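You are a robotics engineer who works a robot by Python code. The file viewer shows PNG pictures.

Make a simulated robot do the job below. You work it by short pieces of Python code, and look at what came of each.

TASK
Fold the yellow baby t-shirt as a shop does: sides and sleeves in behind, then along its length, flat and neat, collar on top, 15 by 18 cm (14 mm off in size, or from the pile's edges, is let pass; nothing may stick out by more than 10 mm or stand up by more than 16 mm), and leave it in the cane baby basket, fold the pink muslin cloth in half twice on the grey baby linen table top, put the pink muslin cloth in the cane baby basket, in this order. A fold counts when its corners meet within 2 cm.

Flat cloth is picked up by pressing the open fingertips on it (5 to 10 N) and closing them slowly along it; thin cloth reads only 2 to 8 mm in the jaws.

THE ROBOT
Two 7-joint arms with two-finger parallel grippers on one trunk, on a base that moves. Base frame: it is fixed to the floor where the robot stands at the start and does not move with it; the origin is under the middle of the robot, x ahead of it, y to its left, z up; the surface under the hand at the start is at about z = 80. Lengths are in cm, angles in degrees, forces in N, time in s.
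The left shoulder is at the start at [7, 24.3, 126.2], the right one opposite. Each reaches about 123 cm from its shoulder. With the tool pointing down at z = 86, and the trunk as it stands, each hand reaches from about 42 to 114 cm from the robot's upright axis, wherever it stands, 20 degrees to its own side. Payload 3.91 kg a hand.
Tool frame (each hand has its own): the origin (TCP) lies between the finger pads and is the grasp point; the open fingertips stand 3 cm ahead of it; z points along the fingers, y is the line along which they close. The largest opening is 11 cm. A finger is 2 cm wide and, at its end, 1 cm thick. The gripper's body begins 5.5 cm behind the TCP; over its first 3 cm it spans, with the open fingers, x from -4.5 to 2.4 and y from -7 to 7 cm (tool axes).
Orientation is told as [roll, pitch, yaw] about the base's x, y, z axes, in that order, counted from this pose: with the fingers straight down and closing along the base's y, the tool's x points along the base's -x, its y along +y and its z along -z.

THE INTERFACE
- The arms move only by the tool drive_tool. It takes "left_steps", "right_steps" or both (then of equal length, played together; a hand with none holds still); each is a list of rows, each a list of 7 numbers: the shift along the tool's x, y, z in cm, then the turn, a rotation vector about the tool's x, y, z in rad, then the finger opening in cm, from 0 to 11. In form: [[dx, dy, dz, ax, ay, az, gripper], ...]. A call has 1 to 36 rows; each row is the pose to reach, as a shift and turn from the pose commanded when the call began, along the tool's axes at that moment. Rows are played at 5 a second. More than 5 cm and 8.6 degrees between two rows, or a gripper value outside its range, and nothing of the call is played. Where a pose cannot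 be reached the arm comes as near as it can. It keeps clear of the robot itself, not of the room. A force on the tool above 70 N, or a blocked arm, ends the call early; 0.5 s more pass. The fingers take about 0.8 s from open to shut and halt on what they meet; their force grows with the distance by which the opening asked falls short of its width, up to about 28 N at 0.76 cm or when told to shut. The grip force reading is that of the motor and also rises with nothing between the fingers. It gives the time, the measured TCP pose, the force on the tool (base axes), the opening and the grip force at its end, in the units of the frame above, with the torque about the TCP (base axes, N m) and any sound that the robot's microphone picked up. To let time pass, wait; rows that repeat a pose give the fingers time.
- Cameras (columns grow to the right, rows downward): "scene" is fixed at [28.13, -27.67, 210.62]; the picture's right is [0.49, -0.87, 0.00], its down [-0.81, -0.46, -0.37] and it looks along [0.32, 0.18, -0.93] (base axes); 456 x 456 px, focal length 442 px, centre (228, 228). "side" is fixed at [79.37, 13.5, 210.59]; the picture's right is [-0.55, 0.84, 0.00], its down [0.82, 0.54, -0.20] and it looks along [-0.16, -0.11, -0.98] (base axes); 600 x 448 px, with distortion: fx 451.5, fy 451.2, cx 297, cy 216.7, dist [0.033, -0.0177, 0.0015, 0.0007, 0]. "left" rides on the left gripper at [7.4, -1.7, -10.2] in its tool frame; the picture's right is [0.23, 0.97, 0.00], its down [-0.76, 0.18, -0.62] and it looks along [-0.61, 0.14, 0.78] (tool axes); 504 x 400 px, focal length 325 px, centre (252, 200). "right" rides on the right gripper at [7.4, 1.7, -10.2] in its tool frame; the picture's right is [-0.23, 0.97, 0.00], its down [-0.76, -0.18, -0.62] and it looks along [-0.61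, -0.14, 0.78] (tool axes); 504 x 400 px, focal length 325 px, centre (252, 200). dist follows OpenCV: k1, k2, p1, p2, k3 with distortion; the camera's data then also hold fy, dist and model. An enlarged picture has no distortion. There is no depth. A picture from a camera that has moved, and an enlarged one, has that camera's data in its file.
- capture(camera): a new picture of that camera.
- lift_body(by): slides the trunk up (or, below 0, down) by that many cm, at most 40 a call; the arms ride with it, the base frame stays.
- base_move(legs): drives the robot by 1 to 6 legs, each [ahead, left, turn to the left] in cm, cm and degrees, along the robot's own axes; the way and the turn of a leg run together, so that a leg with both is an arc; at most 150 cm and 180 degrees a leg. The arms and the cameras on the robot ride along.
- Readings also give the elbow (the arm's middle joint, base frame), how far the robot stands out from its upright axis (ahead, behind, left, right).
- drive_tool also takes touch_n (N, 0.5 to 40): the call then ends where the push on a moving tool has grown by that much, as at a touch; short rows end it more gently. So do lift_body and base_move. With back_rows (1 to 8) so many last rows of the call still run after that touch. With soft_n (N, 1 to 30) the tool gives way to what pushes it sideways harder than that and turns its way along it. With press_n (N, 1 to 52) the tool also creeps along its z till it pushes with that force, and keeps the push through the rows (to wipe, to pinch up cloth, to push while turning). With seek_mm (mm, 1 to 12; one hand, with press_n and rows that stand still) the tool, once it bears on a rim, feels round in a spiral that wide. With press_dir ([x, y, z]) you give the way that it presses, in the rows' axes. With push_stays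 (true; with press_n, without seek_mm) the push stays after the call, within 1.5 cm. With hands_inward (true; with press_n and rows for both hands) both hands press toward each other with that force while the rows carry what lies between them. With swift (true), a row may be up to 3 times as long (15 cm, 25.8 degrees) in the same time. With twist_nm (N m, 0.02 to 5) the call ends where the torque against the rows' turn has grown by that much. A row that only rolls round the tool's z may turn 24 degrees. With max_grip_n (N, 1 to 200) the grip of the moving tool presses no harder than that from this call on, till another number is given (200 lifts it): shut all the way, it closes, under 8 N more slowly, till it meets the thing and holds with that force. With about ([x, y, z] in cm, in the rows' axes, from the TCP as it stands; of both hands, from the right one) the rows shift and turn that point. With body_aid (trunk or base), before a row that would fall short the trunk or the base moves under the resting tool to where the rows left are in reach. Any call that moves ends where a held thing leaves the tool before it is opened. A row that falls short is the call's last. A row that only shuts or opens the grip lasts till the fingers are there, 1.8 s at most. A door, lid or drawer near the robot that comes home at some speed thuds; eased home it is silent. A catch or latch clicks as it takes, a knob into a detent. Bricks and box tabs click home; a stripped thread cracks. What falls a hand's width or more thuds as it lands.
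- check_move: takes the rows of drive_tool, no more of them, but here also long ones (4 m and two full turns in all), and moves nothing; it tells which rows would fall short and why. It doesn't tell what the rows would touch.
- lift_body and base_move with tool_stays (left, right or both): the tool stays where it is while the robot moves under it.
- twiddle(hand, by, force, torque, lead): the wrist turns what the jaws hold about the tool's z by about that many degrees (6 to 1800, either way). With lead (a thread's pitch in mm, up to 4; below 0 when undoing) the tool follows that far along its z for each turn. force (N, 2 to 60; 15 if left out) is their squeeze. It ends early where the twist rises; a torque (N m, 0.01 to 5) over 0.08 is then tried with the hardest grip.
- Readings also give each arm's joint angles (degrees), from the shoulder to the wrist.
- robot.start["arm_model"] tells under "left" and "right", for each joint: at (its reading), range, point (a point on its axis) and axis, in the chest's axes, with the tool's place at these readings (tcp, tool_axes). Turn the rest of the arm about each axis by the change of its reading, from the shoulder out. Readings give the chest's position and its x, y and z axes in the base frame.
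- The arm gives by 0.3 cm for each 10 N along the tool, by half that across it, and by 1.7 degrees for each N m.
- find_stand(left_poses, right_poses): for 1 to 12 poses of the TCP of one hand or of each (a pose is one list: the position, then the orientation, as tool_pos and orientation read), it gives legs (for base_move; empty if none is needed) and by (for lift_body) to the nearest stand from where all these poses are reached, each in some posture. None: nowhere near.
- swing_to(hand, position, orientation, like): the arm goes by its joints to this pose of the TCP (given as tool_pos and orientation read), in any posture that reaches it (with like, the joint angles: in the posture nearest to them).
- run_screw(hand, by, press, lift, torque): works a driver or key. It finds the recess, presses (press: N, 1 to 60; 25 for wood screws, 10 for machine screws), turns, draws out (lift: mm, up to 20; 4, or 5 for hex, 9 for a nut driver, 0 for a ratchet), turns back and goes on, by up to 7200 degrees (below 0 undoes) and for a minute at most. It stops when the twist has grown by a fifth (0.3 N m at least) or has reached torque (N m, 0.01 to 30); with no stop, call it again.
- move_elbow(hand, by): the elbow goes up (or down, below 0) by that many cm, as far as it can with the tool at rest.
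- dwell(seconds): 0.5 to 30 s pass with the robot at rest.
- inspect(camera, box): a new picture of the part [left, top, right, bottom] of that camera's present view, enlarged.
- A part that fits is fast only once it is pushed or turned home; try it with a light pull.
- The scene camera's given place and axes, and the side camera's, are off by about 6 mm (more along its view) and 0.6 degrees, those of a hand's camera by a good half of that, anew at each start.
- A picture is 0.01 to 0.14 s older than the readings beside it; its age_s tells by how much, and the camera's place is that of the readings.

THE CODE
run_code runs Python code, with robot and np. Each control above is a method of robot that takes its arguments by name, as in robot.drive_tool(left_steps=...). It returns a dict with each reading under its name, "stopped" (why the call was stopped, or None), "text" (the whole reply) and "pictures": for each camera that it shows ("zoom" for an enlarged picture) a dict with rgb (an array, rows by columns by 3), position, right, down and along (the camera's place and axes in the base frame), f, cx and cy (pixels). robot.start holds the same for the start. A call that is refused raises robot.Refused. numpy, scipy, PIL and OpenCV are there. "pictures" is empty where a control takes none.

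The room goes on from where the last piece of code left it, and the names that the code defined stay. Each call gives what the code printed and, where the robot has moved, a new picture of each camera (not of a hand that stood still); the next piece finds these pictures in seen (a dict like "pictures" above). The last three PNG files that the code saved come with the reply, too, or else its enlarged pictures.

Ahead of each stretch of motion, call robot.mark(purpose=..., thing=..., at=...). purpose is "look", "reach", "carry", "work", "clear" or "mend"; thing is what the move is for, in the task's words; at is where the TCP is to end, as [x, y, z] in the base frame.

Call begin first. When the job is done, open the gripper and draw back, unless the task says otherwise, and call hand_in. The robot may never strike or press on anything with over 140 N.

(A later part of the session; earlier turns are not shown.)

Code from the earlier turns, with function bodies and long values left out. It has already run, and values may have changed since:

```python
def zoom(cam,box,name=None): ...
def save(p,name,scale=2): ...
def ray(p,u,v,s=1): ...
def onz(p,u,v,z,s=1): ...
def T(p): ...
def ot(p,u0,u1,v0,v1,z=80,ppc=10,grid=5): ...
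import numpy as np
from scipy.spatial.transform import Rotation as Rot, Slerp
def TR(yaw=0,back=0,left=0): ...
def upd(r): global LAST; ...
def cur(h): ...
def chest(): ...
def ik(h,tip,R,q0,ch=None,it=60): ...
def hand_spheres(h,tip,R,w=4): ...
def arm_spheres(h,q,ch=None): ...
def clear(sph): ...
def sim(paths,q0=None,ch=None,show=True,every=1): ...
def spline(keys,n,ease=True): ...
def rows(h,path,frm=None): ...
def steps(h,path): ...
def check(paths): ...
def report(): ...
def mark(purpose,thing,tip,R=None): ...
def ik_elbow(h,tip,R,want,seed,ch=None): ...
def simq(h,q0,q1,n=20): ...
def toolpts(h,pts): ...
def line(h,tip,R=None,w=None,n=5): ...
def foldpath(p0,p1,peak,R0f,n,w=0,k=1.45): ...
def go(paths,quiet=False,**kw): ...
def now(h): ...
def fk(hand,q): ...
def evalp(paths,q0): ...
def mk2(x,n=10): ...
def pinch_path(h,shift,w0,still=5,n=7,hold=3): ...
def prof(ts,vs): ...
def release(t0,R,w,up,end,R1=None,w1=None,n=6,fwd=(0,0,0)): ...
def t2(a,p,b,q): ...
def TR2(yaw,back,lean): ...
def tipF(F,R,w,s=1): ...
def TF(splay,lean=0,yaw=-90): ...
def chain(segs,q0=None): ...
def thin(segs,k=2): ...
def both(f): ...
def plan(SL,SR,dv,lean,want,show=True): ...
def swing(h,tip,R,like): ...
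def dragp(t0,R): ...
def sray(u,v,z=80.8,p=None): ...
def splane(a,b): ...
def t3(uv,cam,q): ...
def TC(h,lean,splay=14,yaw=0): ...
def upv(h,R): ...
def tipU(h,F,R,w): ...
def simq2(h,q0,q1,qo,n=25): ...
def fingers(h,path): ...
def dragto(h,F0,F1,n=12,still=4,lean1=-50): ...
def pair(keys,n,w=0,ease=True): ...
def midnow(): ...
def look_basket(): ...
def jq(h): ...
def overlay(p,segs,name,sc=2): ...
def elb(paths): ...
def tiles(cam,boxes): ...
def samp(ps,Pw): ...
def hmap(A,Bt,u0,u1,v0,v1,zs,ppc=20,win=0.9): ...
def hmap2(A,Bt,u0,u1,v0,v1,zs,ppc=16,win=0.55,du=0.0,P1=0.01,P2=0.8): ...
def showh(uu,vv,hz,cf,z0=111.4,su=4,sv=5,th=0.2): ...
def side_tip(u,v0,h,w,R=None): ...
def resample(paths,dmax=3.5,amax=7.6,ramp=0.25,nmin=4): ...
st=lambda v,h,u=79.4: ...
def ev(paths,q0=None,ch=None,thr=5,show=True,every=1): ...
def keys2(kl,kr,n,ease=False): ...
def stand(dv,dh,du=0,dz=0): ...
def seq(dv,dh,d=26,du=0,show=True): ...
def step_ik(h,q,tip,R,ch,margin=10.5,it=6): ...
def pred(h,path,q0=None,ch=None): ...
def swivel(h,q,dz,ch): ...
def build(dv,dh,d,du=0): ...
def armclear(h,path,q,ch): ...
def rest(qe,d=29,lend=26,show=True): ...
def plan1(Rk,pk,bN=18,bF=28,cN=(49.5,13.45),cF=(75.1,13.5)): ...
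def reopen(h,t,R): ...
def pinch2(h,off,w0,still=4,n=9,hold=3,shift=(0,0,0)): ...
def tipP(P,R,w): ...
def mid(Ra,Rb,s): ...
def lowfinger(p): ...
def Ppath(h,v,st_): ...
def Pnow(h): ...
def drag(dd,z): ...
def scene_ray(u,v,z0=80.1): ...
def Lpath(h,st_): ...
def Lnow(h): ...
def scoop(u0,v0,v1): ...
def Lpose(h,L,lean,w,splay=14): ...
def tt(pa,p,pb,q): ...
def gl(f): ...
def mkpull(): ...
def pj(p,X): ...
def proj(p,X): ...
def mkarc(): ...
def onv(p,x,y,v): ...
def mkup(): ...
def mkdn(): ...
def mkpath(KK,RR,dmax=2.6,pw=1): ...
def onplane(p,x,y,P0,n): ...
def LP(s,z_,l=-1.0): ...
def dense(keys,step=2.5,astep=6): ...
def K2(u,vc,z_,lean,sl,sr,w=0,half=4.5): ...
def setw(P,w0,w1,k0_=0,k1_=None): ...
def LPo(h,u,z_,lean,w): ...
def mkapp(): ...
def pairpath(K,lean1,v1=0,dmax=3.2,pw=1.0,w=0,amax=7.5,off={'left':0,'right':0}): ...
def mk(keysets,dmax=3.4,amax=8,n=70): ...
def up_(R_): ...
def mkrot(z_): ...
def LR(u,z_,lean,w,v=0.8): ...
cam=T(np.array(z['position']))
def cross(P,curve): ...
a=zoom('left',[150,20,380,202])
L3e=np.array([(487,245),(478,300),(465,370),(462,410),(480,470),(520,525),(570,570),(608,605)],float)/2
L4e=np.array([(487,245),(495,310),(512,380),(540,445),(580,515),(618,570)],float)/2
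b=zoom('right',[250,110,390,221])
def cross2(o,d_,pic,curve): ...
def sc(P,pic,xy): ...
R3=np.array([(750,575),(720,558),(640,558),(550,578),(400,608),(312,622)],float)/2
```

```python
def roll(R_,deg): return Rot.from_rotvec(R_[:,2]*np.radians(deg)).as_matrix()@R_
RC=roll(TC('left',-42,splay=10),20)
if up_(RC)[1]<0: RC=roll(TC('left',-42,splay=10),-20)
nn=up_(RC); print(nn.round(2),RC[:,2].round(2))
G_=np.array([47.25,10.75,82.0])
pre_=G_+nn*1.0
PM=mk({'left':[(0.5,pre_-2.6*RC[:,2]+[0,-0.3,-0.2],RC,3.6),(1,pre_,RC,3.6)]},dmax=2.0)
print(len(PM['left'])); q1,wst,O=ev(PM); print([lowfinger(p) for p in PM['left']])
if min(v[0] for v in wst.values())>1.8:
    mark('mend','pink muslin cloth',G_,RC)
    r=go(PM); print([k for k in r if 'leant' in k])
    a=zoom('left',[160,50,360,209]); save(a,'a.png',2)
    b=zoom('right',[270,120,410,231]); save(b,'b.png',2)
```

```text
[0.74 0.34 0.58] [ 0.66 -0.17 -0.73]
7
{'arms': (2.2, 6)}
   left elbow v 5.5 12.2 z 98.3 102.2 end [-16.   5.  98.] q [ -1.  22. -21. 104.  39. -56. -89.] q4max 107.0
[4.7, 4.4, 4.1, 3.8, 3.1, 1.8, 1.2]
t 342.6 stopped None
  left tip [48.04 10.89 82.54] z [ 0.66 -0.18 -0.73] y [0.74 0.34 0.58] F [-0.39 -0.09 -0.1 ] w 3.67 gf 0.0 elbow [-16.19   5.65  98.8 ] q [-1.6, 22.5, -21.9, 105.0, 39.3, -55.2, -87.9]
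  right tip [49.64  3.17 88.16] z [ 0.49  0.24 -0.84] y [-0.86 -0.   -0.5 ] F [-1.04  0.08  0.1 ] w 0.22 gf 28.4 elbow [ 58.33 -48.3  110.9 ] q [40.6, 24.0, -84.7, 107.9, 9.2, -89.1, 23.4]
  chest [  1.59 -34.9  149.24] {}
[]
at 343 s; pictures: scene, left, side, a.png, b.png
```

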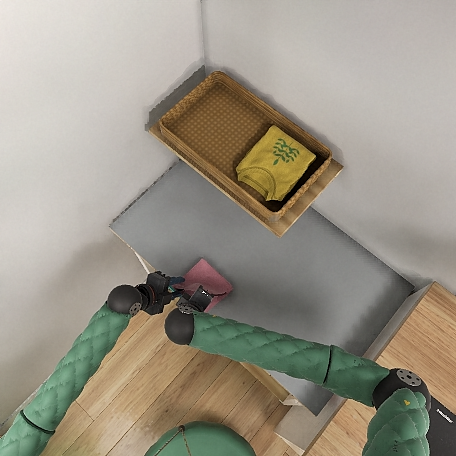

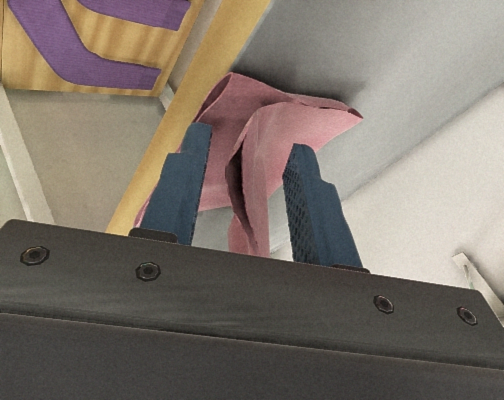

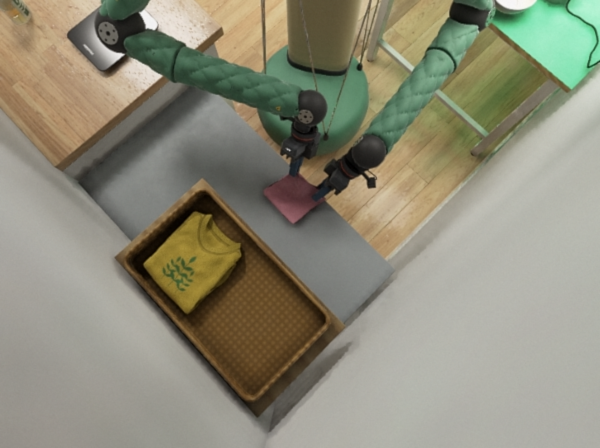

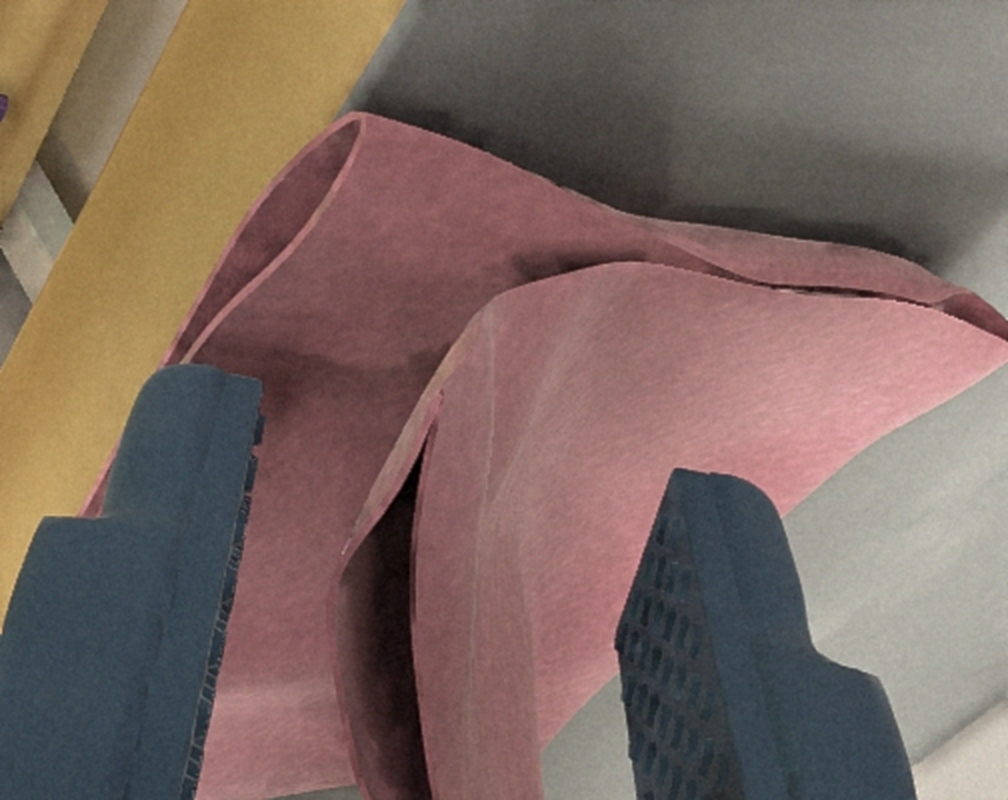

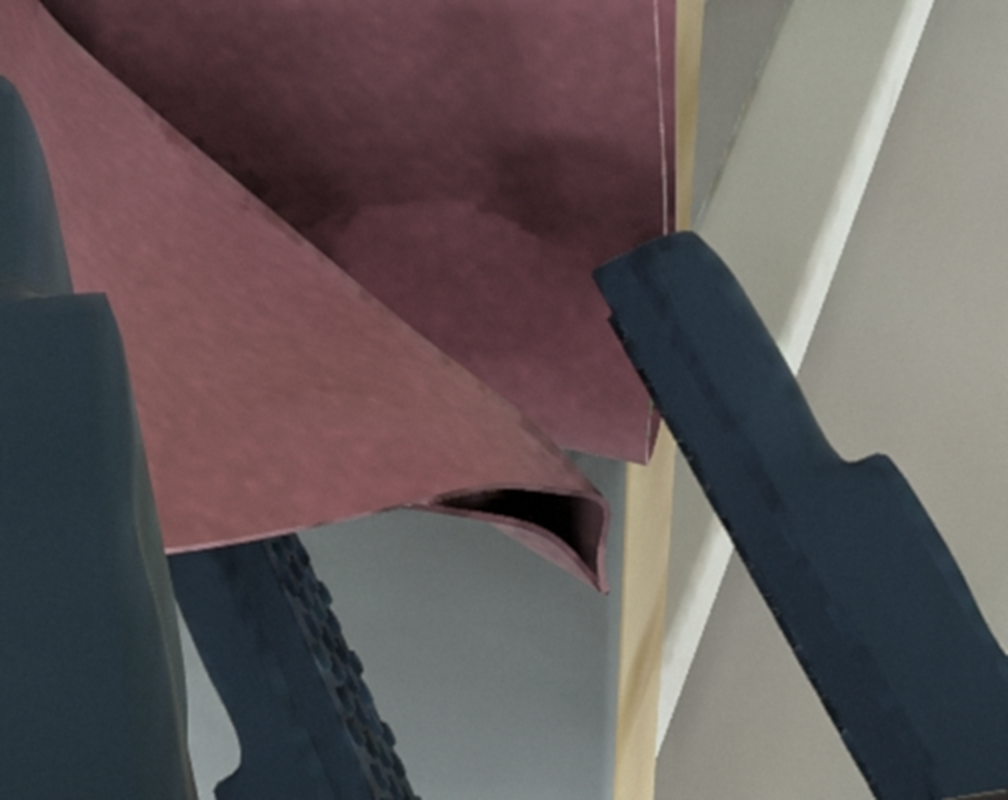

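```python
t_,Ra=now('left')
PCL={'left':[(t_-nn*0.6*s,Ra,w) for s,w in[(0.25,2.7),(0.55,1.7),(0.85,0.7),(1,0),(1,0)]]}
r=go(PCL)
a=zoom('left',[180,70,340,197]); save(a,'a.png',1)
z=zoom('scene',[150,230,250,330]); save(ot(z,40,66,-8,18,ppc=30,z=80.4,grid=2),'pk.png',1)
b=zoom('right',[205,100,295,171]); save(b,'b.png',1)
```

```text
t 343.8 stopped None
  left tip [47.6  10.61 82.2 ] z [ 0.66 -0.18 -0.73] y [0.74 0.34 0.58] F [-0.1  -0.02  0.1 ] w 0.22 gf 21.0 elbow [-16.59   5.16  98.5 ] q [-2.3, 22.2, -21.4, 105.2, 39.3, -55.3, -88.4]
  right tip [49.65  3.17 88.15] z [ 0.49  0.24 -0.84] y [-0.86 -0.   -0.5 ] F [-0.72 -0.46  0.  ] w 0.22 gf 27.5 elbow [ 58.33 -48.3  110.8 ] q [40.6, 24.0, -84.7, 108.0, 9.3, -89.2, 23.3]
  chest [  1.58 -34.9  149.13] {}
at 344 s; pictures: scene, left, side, a.png, pk.png, b.png
```

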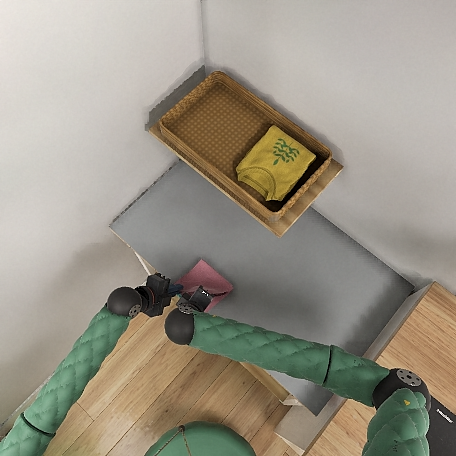

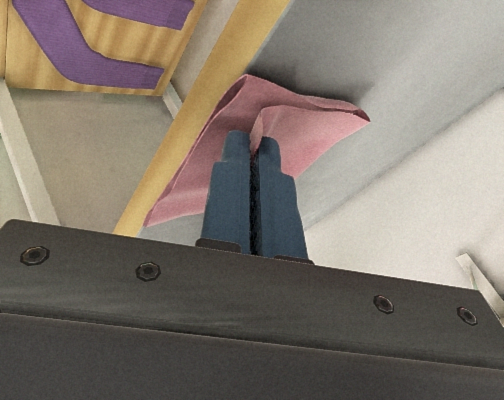

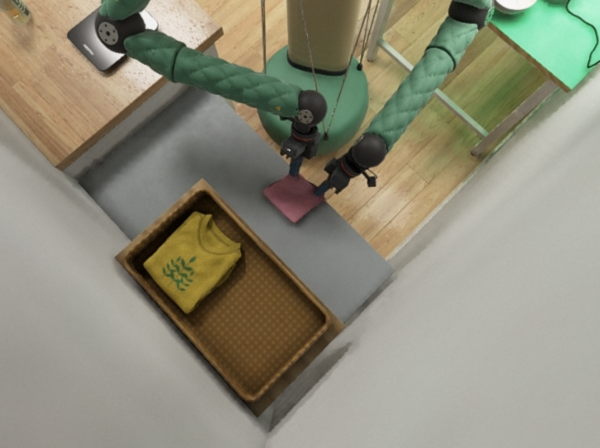

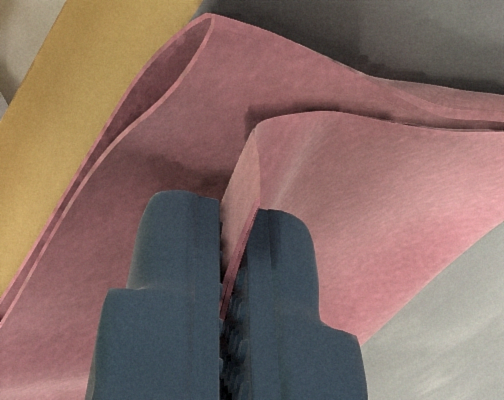

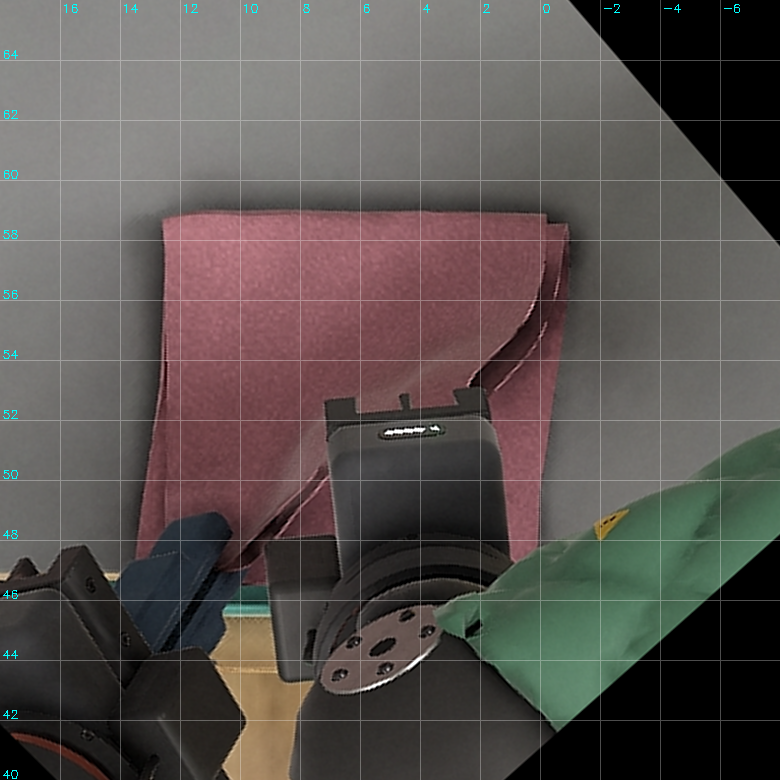

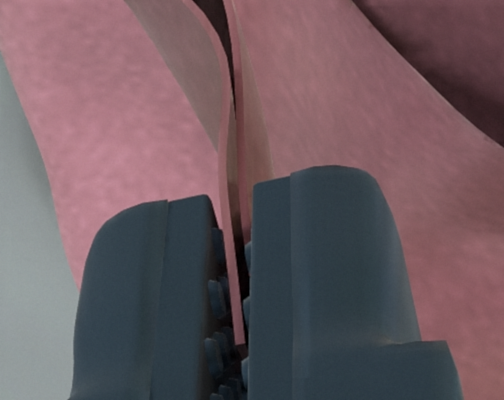

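```python
tl_,Ra=now('left'); tr_,Rb=now('right')
RLu=TC('left',-18,splay=14,yaw=6); RRu=TC('right',-14,splay=16,yaw=6)
PM=mk({'left':[(0.3,(48.7,10.75,85.5),mid(Ra,RLu,0.35),0),(0.62,(51.5,10.7,89.3),mid(Ra,RLu,0.7),0),(1,(56.3,10.45,91.8),RLu,0)],
       'right':[(0.3,(51.6,2.3,89.2),mid(Rb,RRu,0.3),0),(0.62,(55.0,1.65,90.4),mid(Rb,RRu,0.62),0),(1,(59.3,1.25,91.1),RRu,0)]},dmax=2.2)
print(len(PM['left'])); q1,wst,O=ev(PM); print([round(float(np.linalg.norm(p[0]-q[0])),1) for p,q in zip(PM['left'],PM['right'])])
if min(v[0] for v in wst.values())>2.0:
    mark('mend','pink muslin cloth',PM['right'][-1][0],PM['right'][-1][1])
    r=go(PM); print([k for k in r if 'leant' in k])
    z=zoom('scene',[150,230,250,330]); save(ot(z,40,66,-8,18,ppc=30,z=80.4,grid=2),'pk.png',1)
    s2=zoom('side',[245,170,325,230]); save(s2,'s2.png',1)
```

```text
10
{'arms': (2.7, 0)}
   left elbow v 6.1 13.3 z 98.5 101.3 end [  0.  13. 101.] q [ 19.  19. -31. 101.  39. -87. -85.] q4max 106.0
   right elbow v -54.4 -48.6 z 111.2 116.4 end [ 63. -54. 116.] q [ 45.  33. -77. 106.  35. -73.   8.] q4max 109.0
[10.0, 9.8, 9.7, 9.6, 9.7, 9.8, 9.8, 9.8, 9.7, 9.7]
t 346.3 stopped None
  left tip [56.41 10.13 91.78] z [ 0.32 -0.21 -0.92] y [0.95 0.1  0.31] F [ 1.59 -1.19 -1.3 ] w 0.22 gf 20.3 elbow [ -0.27  13.35 101.6 ] q [18.8, 20.2, -31.5, 102.0, 39.5, -86.8, -83.9]
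  right tip [59.31  1.27 91.02] z [ 0.2   0.3  -0.93] y [-0.97 -0.1  -0.24] F [-1.47  1.11  0.8 ] w 0.22 gf 28.3 elbow [ 63.24 -54.8  116.4 ] q [44.8, 33.3, -76.8, 106.8, 34.2, -73.9, 8.7]
  chest [  1.9  -34.92 149.16] {}
[]
at 346 s; pictures: scene, right, left, side, pk.png, s2.png
```

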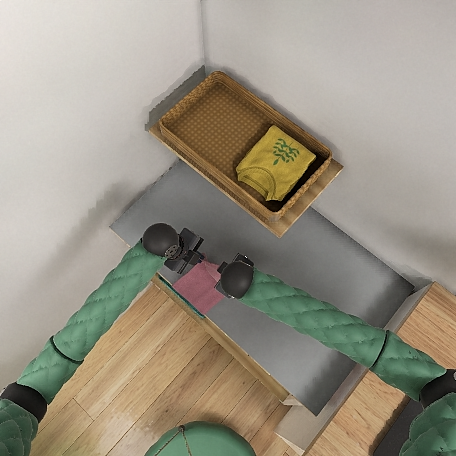

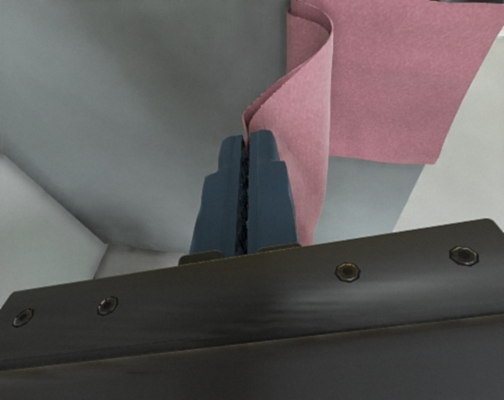

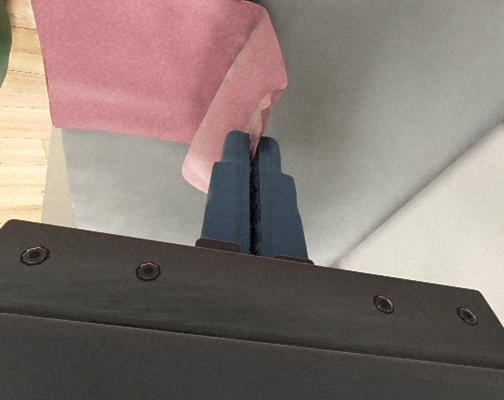

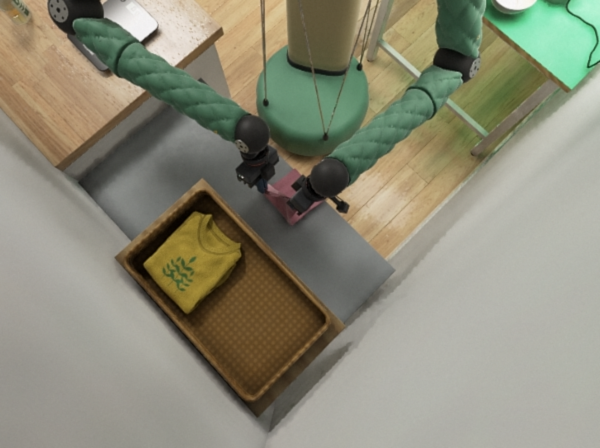

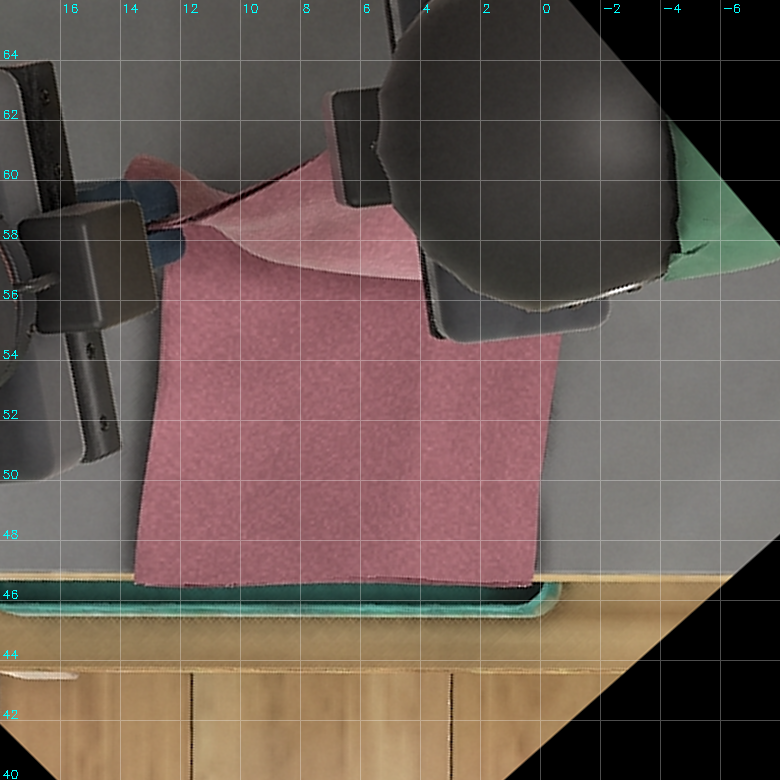

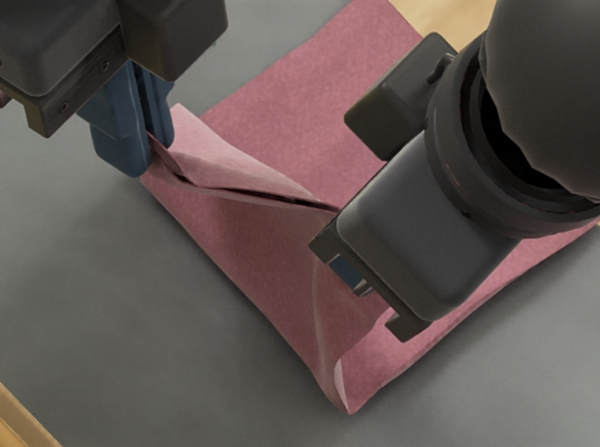

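```python
b=zoom('right',[235,0,385,119]); save(b,'b.png',2)
for x,y in[(140,182),(200,250),(280,335),(345,412)]: print((x,y),(T(onz(s2,x,y,80.9))-[0.1,0.35,0]).round(2))
pr=seen['right']
for x,y in[(288,12),(287,35),(287,65)]: print(T(onz(pr,x,y,80.9)).round(2))
for x,y in[(292,12),(315,12),(332,28),(315,58),(280,78),(246,108),(246,135)]: print(onv(pr,x,y,0.1).round(2))
```

```text
(140, 182) [58.88 -0.38 80.9 ]
(200, 250) [59.09  3.3  80.9 ]
(280, 335) [59.2   7.99 80.9 ]
(345, 412) [59.51 11.99 80.9 ]
[58.78  0.09 80.9 ]
[58.88  1.5  80.9 ]
[58.95  3.62 80.9 ]
[58.54  0.1  80.89]
[57.19  0.1  80.98]
[56.14  0.1  82.75]
[56.87  0.1  85.53]
[58.45  0.1  87.17]
[59.75  0.1  89.4 ]
[59.42  0.1  91.12]
at 346 s; pictures: b.png
```

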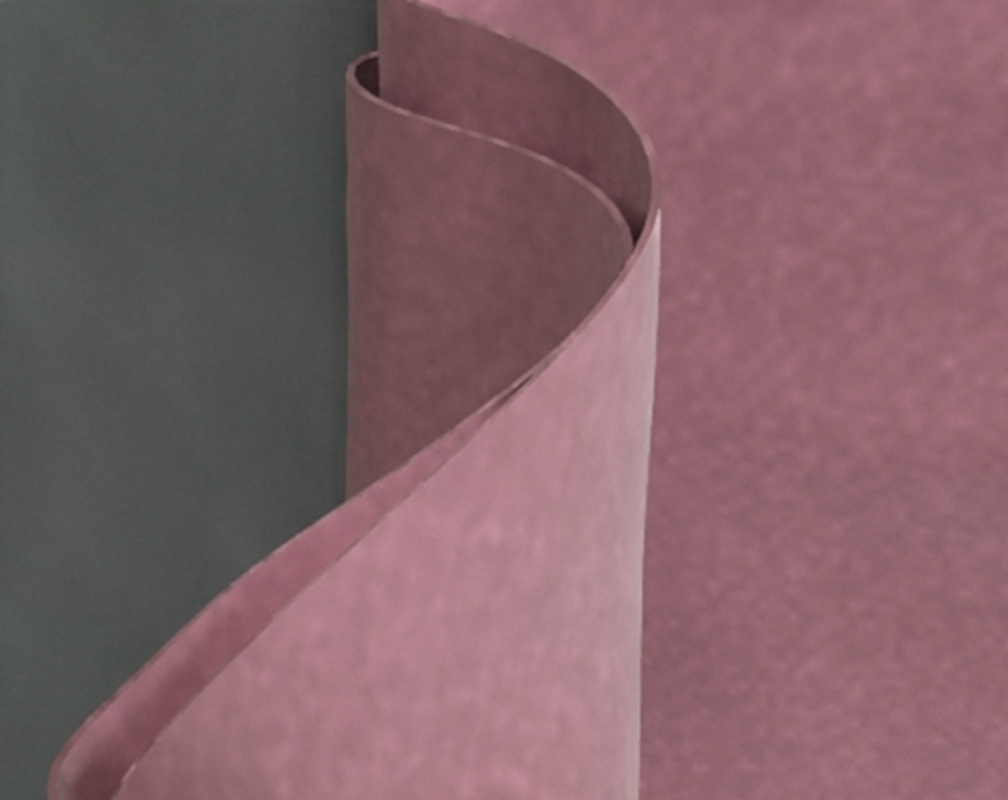

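```python
RLu=TC('left',-12,splay=14,yaw=8); RRu=TC('right',-12,splay=16,yaw=8)
PM=mk({'left':[(1,(57.2,10.0,92.4),RLu,0)],'right':[(1,(59.5,0.55,92.7),RRu,0)]},dmax=1.5)
print(len(PM['left'])); q1,wst,O=ev(PM); print([round(float(np.linalg.norm(p[0]-q[0])),1) for p,q in zip(PM['left'],PM['right'])])
if min(v[0] for v in wst.values())>2.0:
    mark('mend','pink muslin cloth',PM['right'][-1][0],PM['right'][-1][1])
    r=go(PM); print([k for k in r if 'leant' in k])
    z=zoom('scene',[150,230,250,330]); save(ot(z,40,66,-8,18,ppc=30,z=80.4,grid=2),'pk.png',1)
    s2=zoom('side',[245,170,325,230]); save(s2,'s2.png',1)
    b=zoom('right',[220,0,370,119]); save(b,'b.png',1)
```

```text
4
{'arms': (3.7, 1)}
   left elbow v 13.6 13.7 z 101.6 102.1 end [  3.  14. 102.] q [ 22.  18. -32.  99.  40. -93. -81.] q4max 101.0
   right elbow v -55.3 -54.6 z 116.5 117.4 end [ 64. -55. 117.] q [ 46.  35. -76. 107.  39. -73.   5.] q4max 107.0
[9.5, 9.6, 9.7, 9.7]
t 348.3 stopped None
  left tip [57.16 10.02 92.4 ] z [ 0.24 -0.21 -0.95] y [0.97 0.14 0.21] F [ 1.57 -0.17 -0.8 ] w 0.22 gf 21.1 elbow [  2.54  13.15 102.  ] q [21.2, 18.3, -31.7, 99.8, 39.4, -92.8, -80.5]
  right tip [59.45  0.56 92.6 ] z [ 0.16  0.3  -0.94] y [-0.97 -0.14 -0.21] F [-1.41  0.82  0.3 ] w 0.22 gf 27.9 elbow [ 63.95 -55.67 117.4 ] q [45.7, 34.7, -76.1, 108.1, 38.3, -73.7, 6.1]
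  chest [  1.92 -34.92 149.22] {}
[]
at 349 s; pictures: scene, right, left, side, pk.png, s2.png, b.png
```

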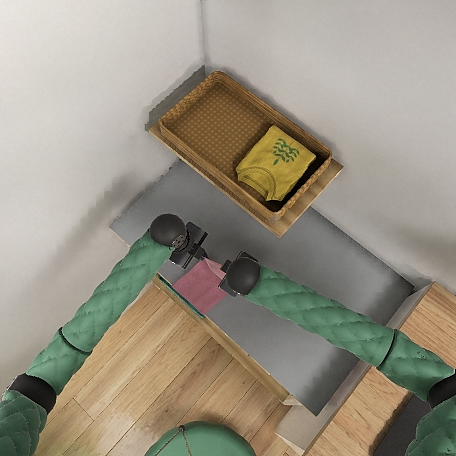

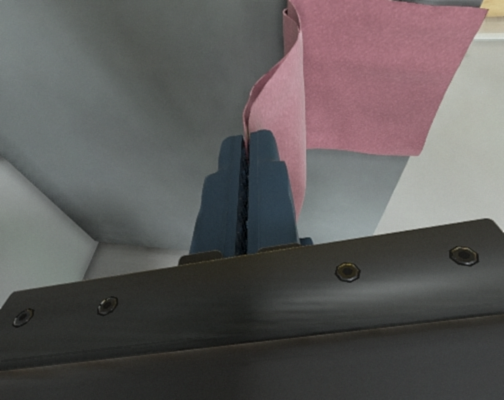

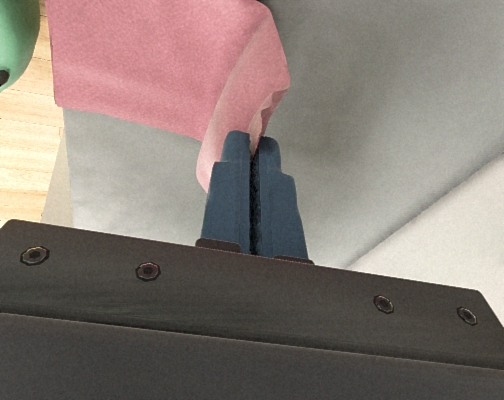

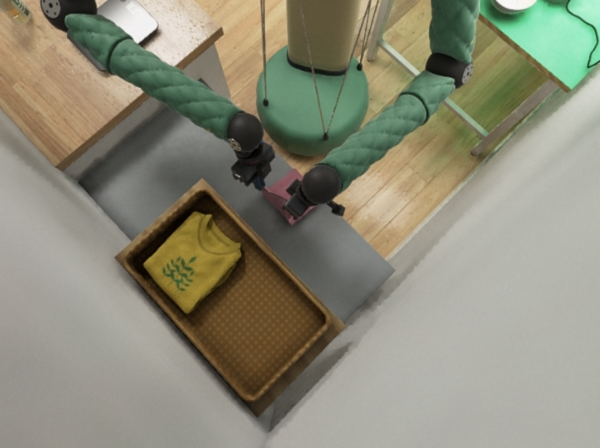

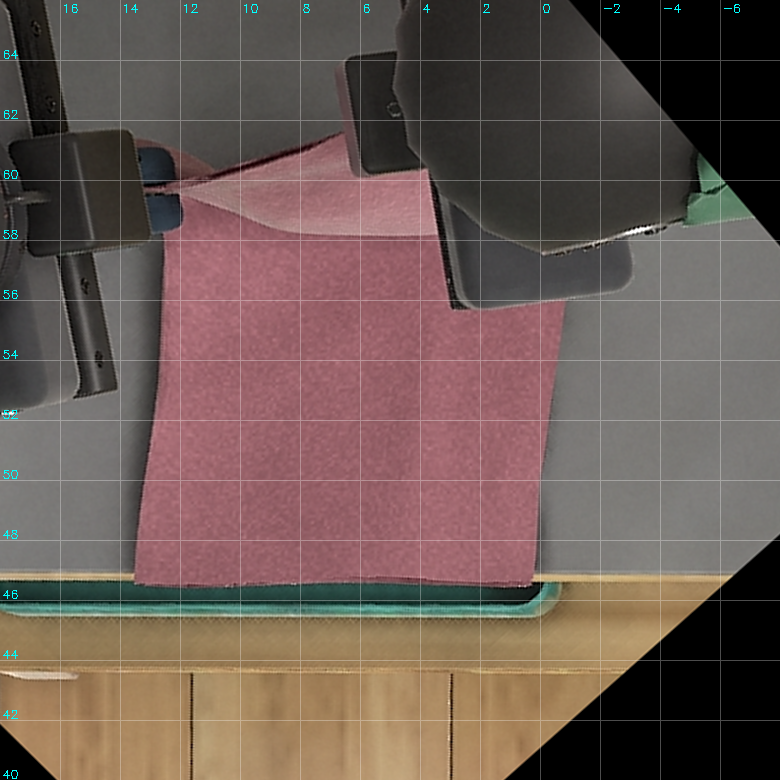

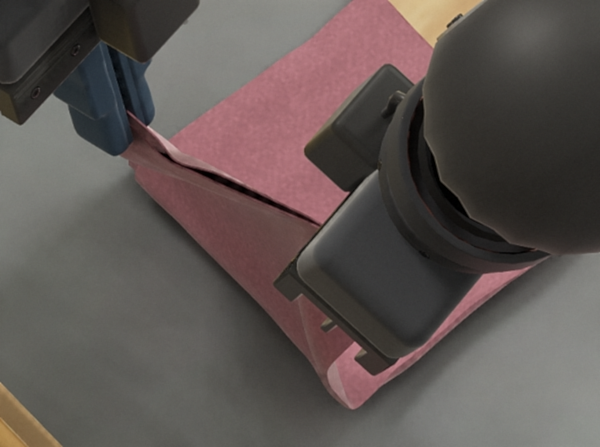

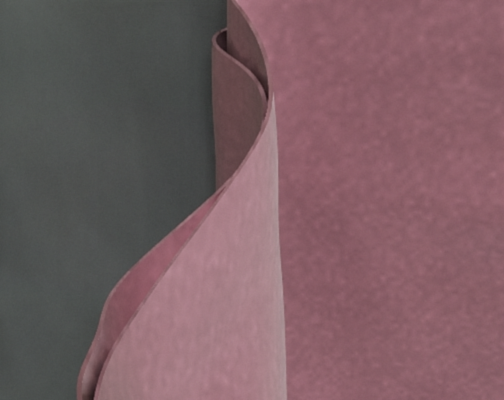

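```python
RLu=TC('left',-10,splay=14,yaw=12); RRu=TC('right',-20,splay=16,yaw=12)
PM=mk({'left':[(1,(58.6,9.8,92.5),RLu,0)],'right':[(1,(62.2,0.75,92.3),RRu,0)]},dmax=1.5)
print(len(PM['left'])); q1,wst,O=ev(PM); print([round(float(np.linalg.norm(p[0]-q[0])),1) for p,q in zip(PM['left'],PM['right'])])
if min(v[0] for v in wst.values())>2.0:
    mark('mend','pink muslin cloth',PM['right'][-1][0],PM['right'][-1][1])
    r=go(PM); print([k for k in r if 'leant' in k])
    z=zoom('scene',[150,230,250,330]); save(ot(z,40,66,-8,18,ppc=30,z=80.4,grid=2),'pk.png',1)
    s2=zoom('side',[245,170,325,230]); save(s2,'s2.png',1)
    b=zoom('right',[230,0,400,135]); save(b,'b.png',1)
```

```text
4
{'arms': (3.7, 1)}
   left elbow v 12.7 13.3 z 102.0 102.0 end [  5.  13. 102.] q [ 23.  16. -32.  97.  38. -94. -77.] q4max 98.0
   right elbow v -55.7 -55.4 z 117.5 118.0 end [ 65. -56. 118.] q [ 47.  35. -78. 107.  32. -70.   2.] q4max 107.0
[9.7, 9.7, 9.7, 9.7]
t 349.8 stopped None
  left tip [58.55  9.82 92.5 ] z [ 0.21 -0.21 -0.95] y [0.96 0.21 0.17] F [ 2.33 -1.74 -1.5 ] w 0.22 gf 20.8 elbow [  4.41  12.54 102.1 ] q [22.6, 16.6, -31.9, 97.8, 38.1, -94.6, -76.6]
  right tip [62.12  0.78 92.24] z [ 0.26  0.34 -0.9 ] y [-0.92 -0.2  -0.34] F [-2.04  1.81  0.8 ] w 0.22 gf 27.6 elbow [ 64.35 -56.09 118.  ] q [46.4, 35.4, -77.9, 107.5, 31.3, -71.2, 2.7]
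  chest [  1.96 -34.95 149.22] {}
[]
at 350 s; pictures: scene, right, left, side, pk.png, s2.png, b.png
```

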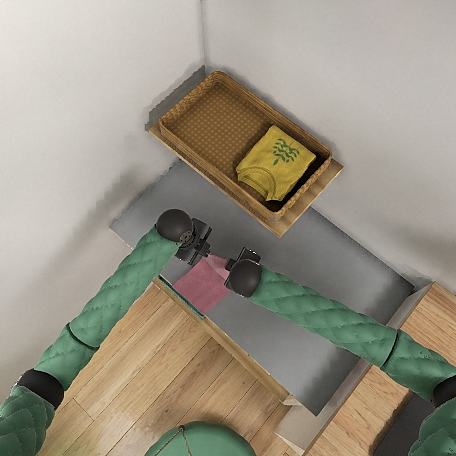

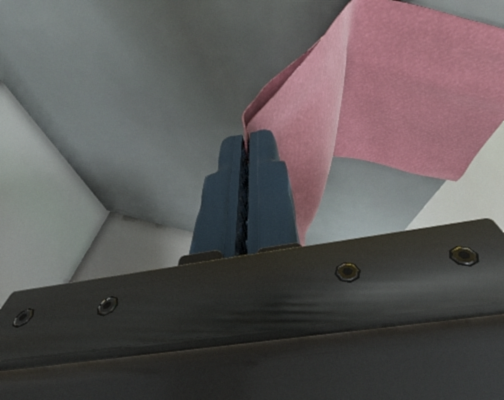

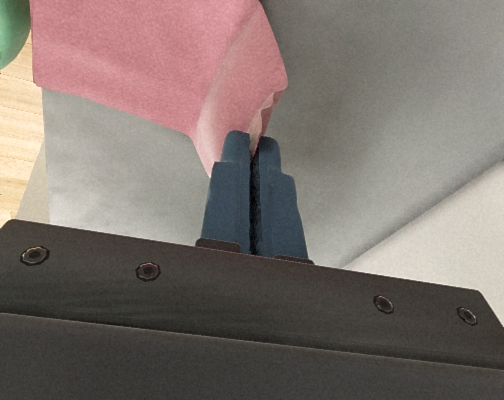

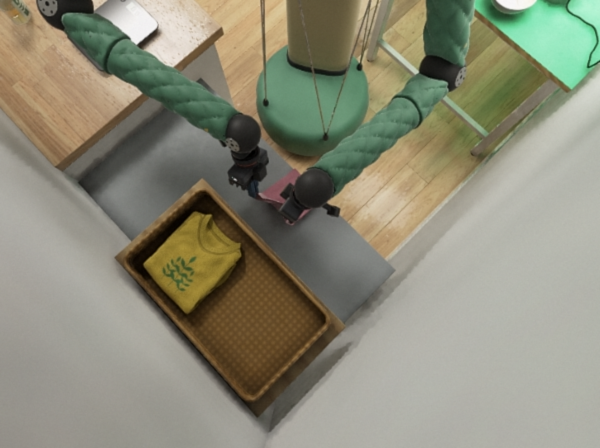

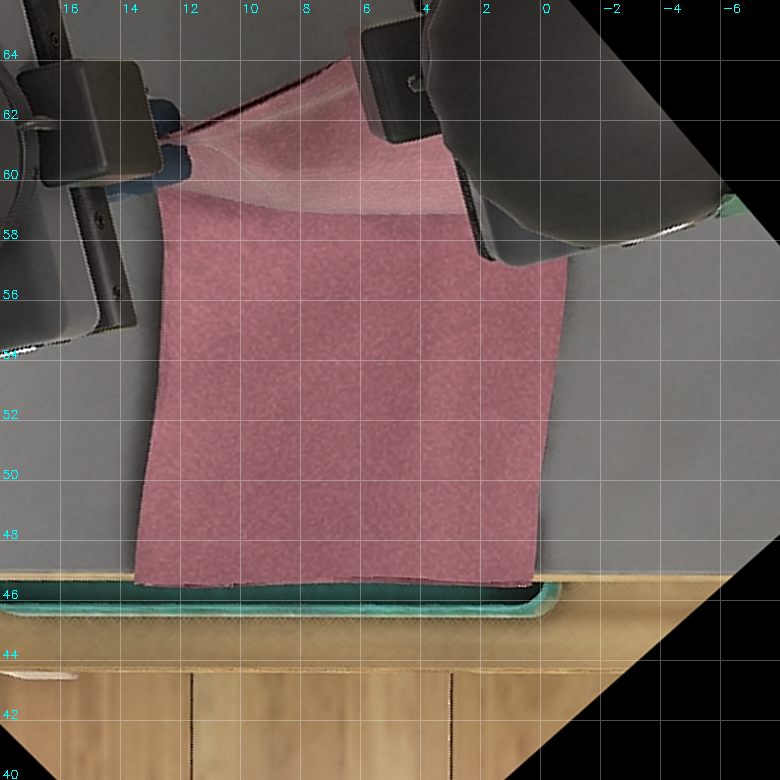

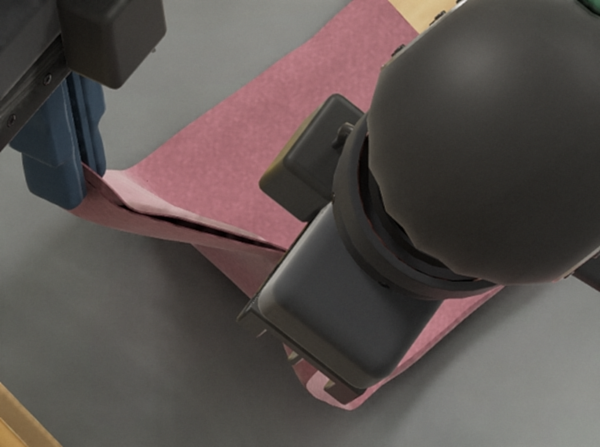

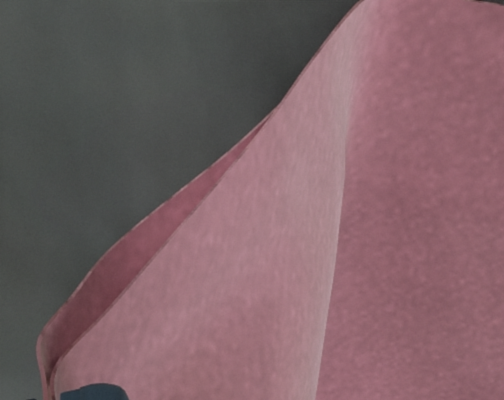

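```python
tl_,Ra=now('left'); tr_,Rb=now('right')
RLe=TC('left',-35,splay=12,yaw=8); RRe=TC('right',-35,splay=16,yaw=8)
KL=[(0.12,(58.2,9.7,92.3)),(0.25,(56.8,9.55,92.2)),(0.43,(54.0,9.35,91.2)),(0.66,(50.6,9.3,88.4)),(0.86,(48.7,9.7,84.9)),(1,(48.2,10.05,82.7))]
KR=[(0.12,(61.9,0.85,91.0)),(0.25,(60.5,0.9,90.1)),(0.43,(57.7,0.9,88.5)),(0.66,(54.3,0.9,85.4)),(0.86,(52.1,0.85,83.2)),(1,(51.1,0.8,82.2))]
PM=mk({'left':[(s,p,mid(Ra,RLe,s),0) for s,p in KL],'right':[(s,p,mid(Rb,RRe,s),0) for s,p in KR]},dmax=2.0)
print(len(PM['left'])); q1,wst,O=ev(PM); print([round(float(np.linalg.norm(p[0]-q[0])),1) for p,q in zip(PM['left'],PM['right'])])
if min(v[0] for v in wst.values())>2.0:
    mark('mend','pink muslin cloth',PM['right'][-1][0],PM['right'][-1][1])
    r=go(PM); print([k for k in r if 'leant' in k])
    z=zoom('scene',[150,230,250,330]); save(ot(z,40,66,-8,18,ppc=30,z=80.4,grid=2),'pk.png',1)
    b=zoom('right',[200,50,380,193]); save(b,'b.png',2)
    a=zoom('left',[140,50,320,193]); save(a,'a.png',1)
```

```text
12
{'arms': (3.2, 11)}
   left elbow v 9.8 12.7 z 99.9 101.9 end [-15.  10. 100.] q [  2.  26. -29. 106.  33. -59. -90.] q4max 108.0
   right elbow v -55.6 -52.9 z 109.3 117.5 end [ 57. -53. 109.] q [ 36.  28. -86. 105.  -0. -77.  18.] q4max 107.0
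[9.7, 9.7, 9.6, 9.6, 9.6, 9.7, 9.7, 9.6, 9.6, 9.6, 9.7, 9.7]
t 353.1 stopped None
  left tip [48.12 10.16 82.68] z [ 0.59 -0.13 -0.8 ] y [0.81 0.12 0.57] F [ 0.62 -1.4  -0.2 ] w 0.22 gf 20.5 elbow [-15.19   9.46 100.  ] q [2.0, 25.8, -28.3, 106.3, 33.5, -58.9, -90.1]
  right tip [50.98  0.86 82.07] z [ 0.5   0.35 -0.79] y [-0.81 -0.12 -0.57] F [-1.35  1.03  0.6 ] w 0.22 gf 28.2 elbow [ 56.95 -53.21 109.3 ] q [36.1, 27.7, -85.9, 105.2, -0.2, -77.1, 17.4]
  chest [  1.6  -34.93 149.17] {}
[]
at 353 s; pictures: scene, right, left, side, pk.png, b.png, a.png
```

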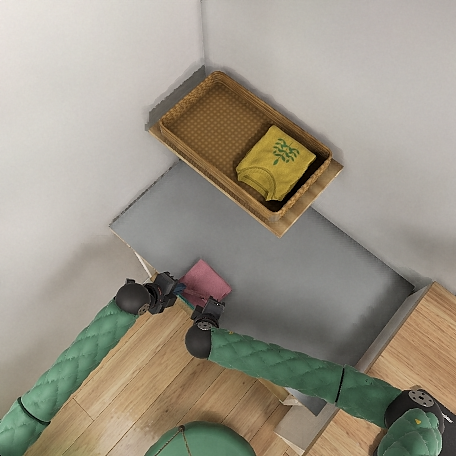

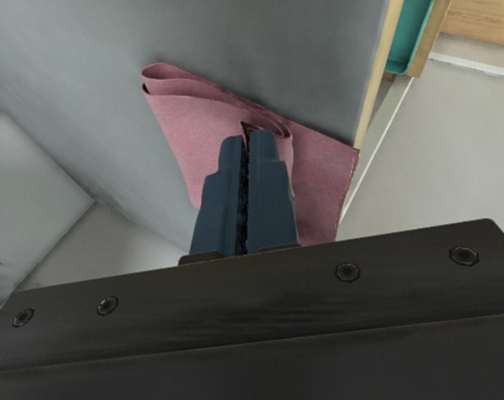

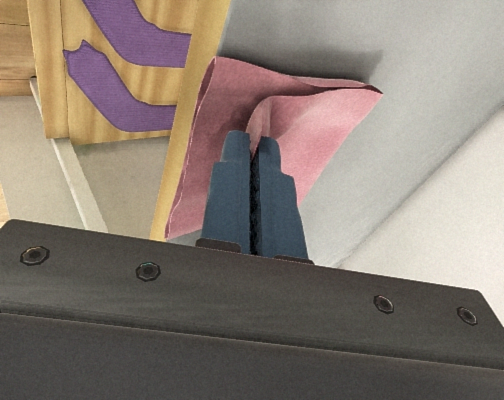

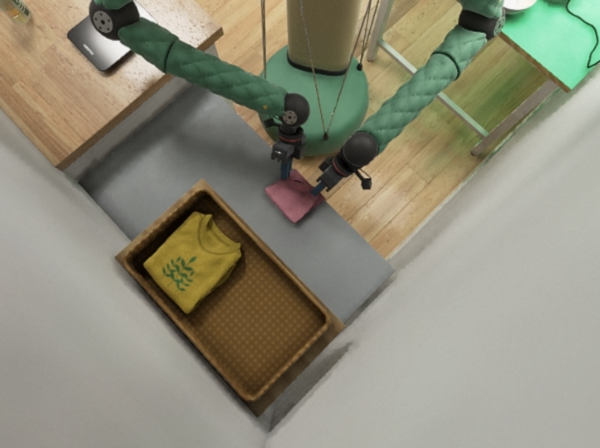

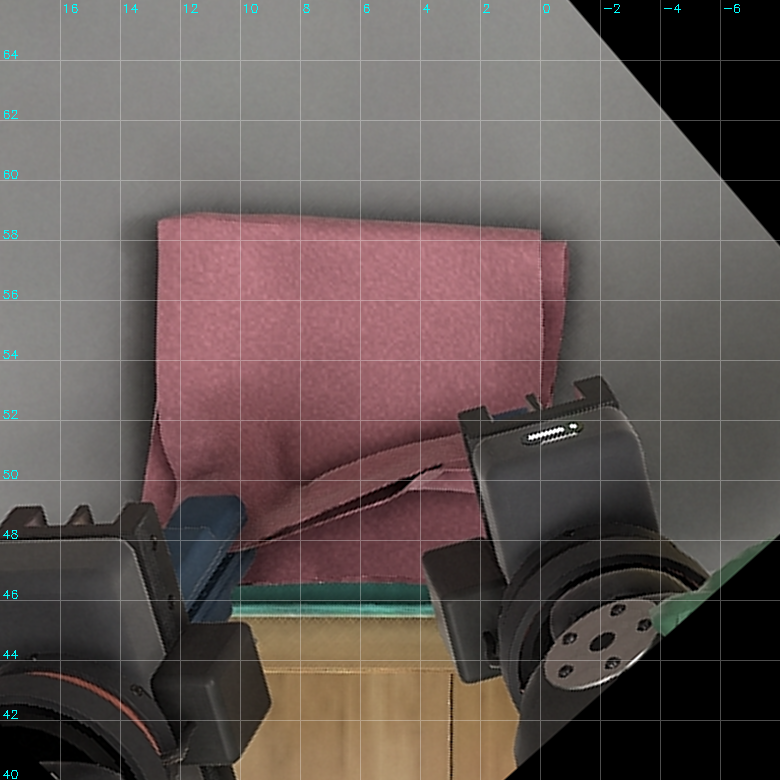

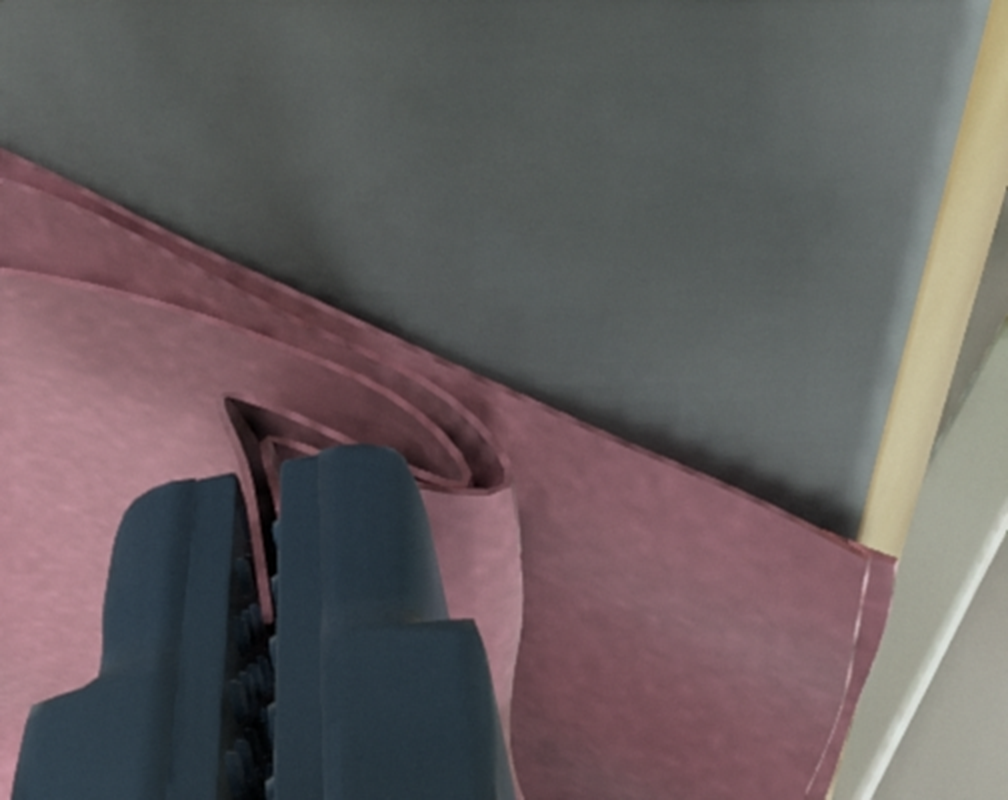

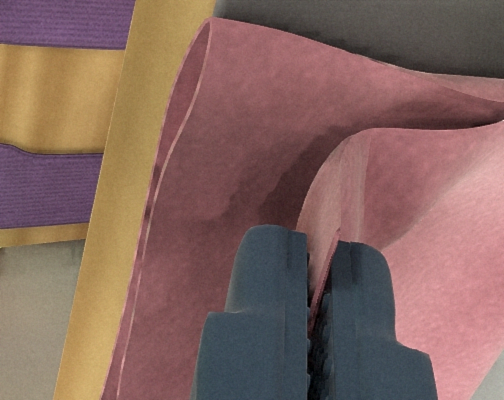

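```python
for nm,pts,vv in[('L4',[(0,268),(200,312),(350,370),(440,432),(468,478),(400,465),(320,428),(230,398),(245,470),(268,618)],-0.05),('L3',[(0,180),(200,270),(380,365),(470,425),(508,478),(470,492),(380,480),(268,440),(275,500)],-0.05)]:
    X=np.array([onv(b,x/2,y/2,vv) for x,y in pts]); print(nm,X.round(2).tolist(),np.cumsum(np.linalg.norm(np.diff(X,axis=0),axis=1)).round(2))
print('L2',T(onz(b,868/2,550/2,80.25)),'L1',T(onz(b,895/2,558/2,80.1)))
b2=zoom('right',[125,45,245,140]); save(b2,'b2.png',2)
a2=zoom('left',[290,50,410,145]); save(a2,'a2.png',1)
```

```text
L4 [[54.57, -0.05, 80.88], [52.66, -0.05, 80.6], [51.16, -0.05, 80.65], [50.17, -0.05, 80.94], [49.74, -0.05, 81.27], [50.29, -0.05, 81.38], [51.06, -0.05, 81.31], [51.9, -0.05, 81.34], [51.38, -0.05, 81.96], [50.45, -0.05, 83.15]] [1.94 3.44 4.47 5.01 5.57 6.34 7.18 7.99 9.5 ]
L3 [[55.25, -0.05, 79.93], [52.93, -0.05, 80.16], [50.96, -0.05, 80.5], [49.99, -0.05, 80.77], [49.46, -0.05, 81.14], [49.66, -0.05, 81.39], [50.35, -0.05, 81.59], [51.38, -0.05, 81.6], [51.0, -0.05, 82.12]] [2.33 4.33 5.34 5.98 6.3  7.03 8.05 8.69]
L2 [46.81  0.39 80.25] L1 [46.62  0.55 80.1 ]
at 353 s; pictures: b2.png, a2.png
```

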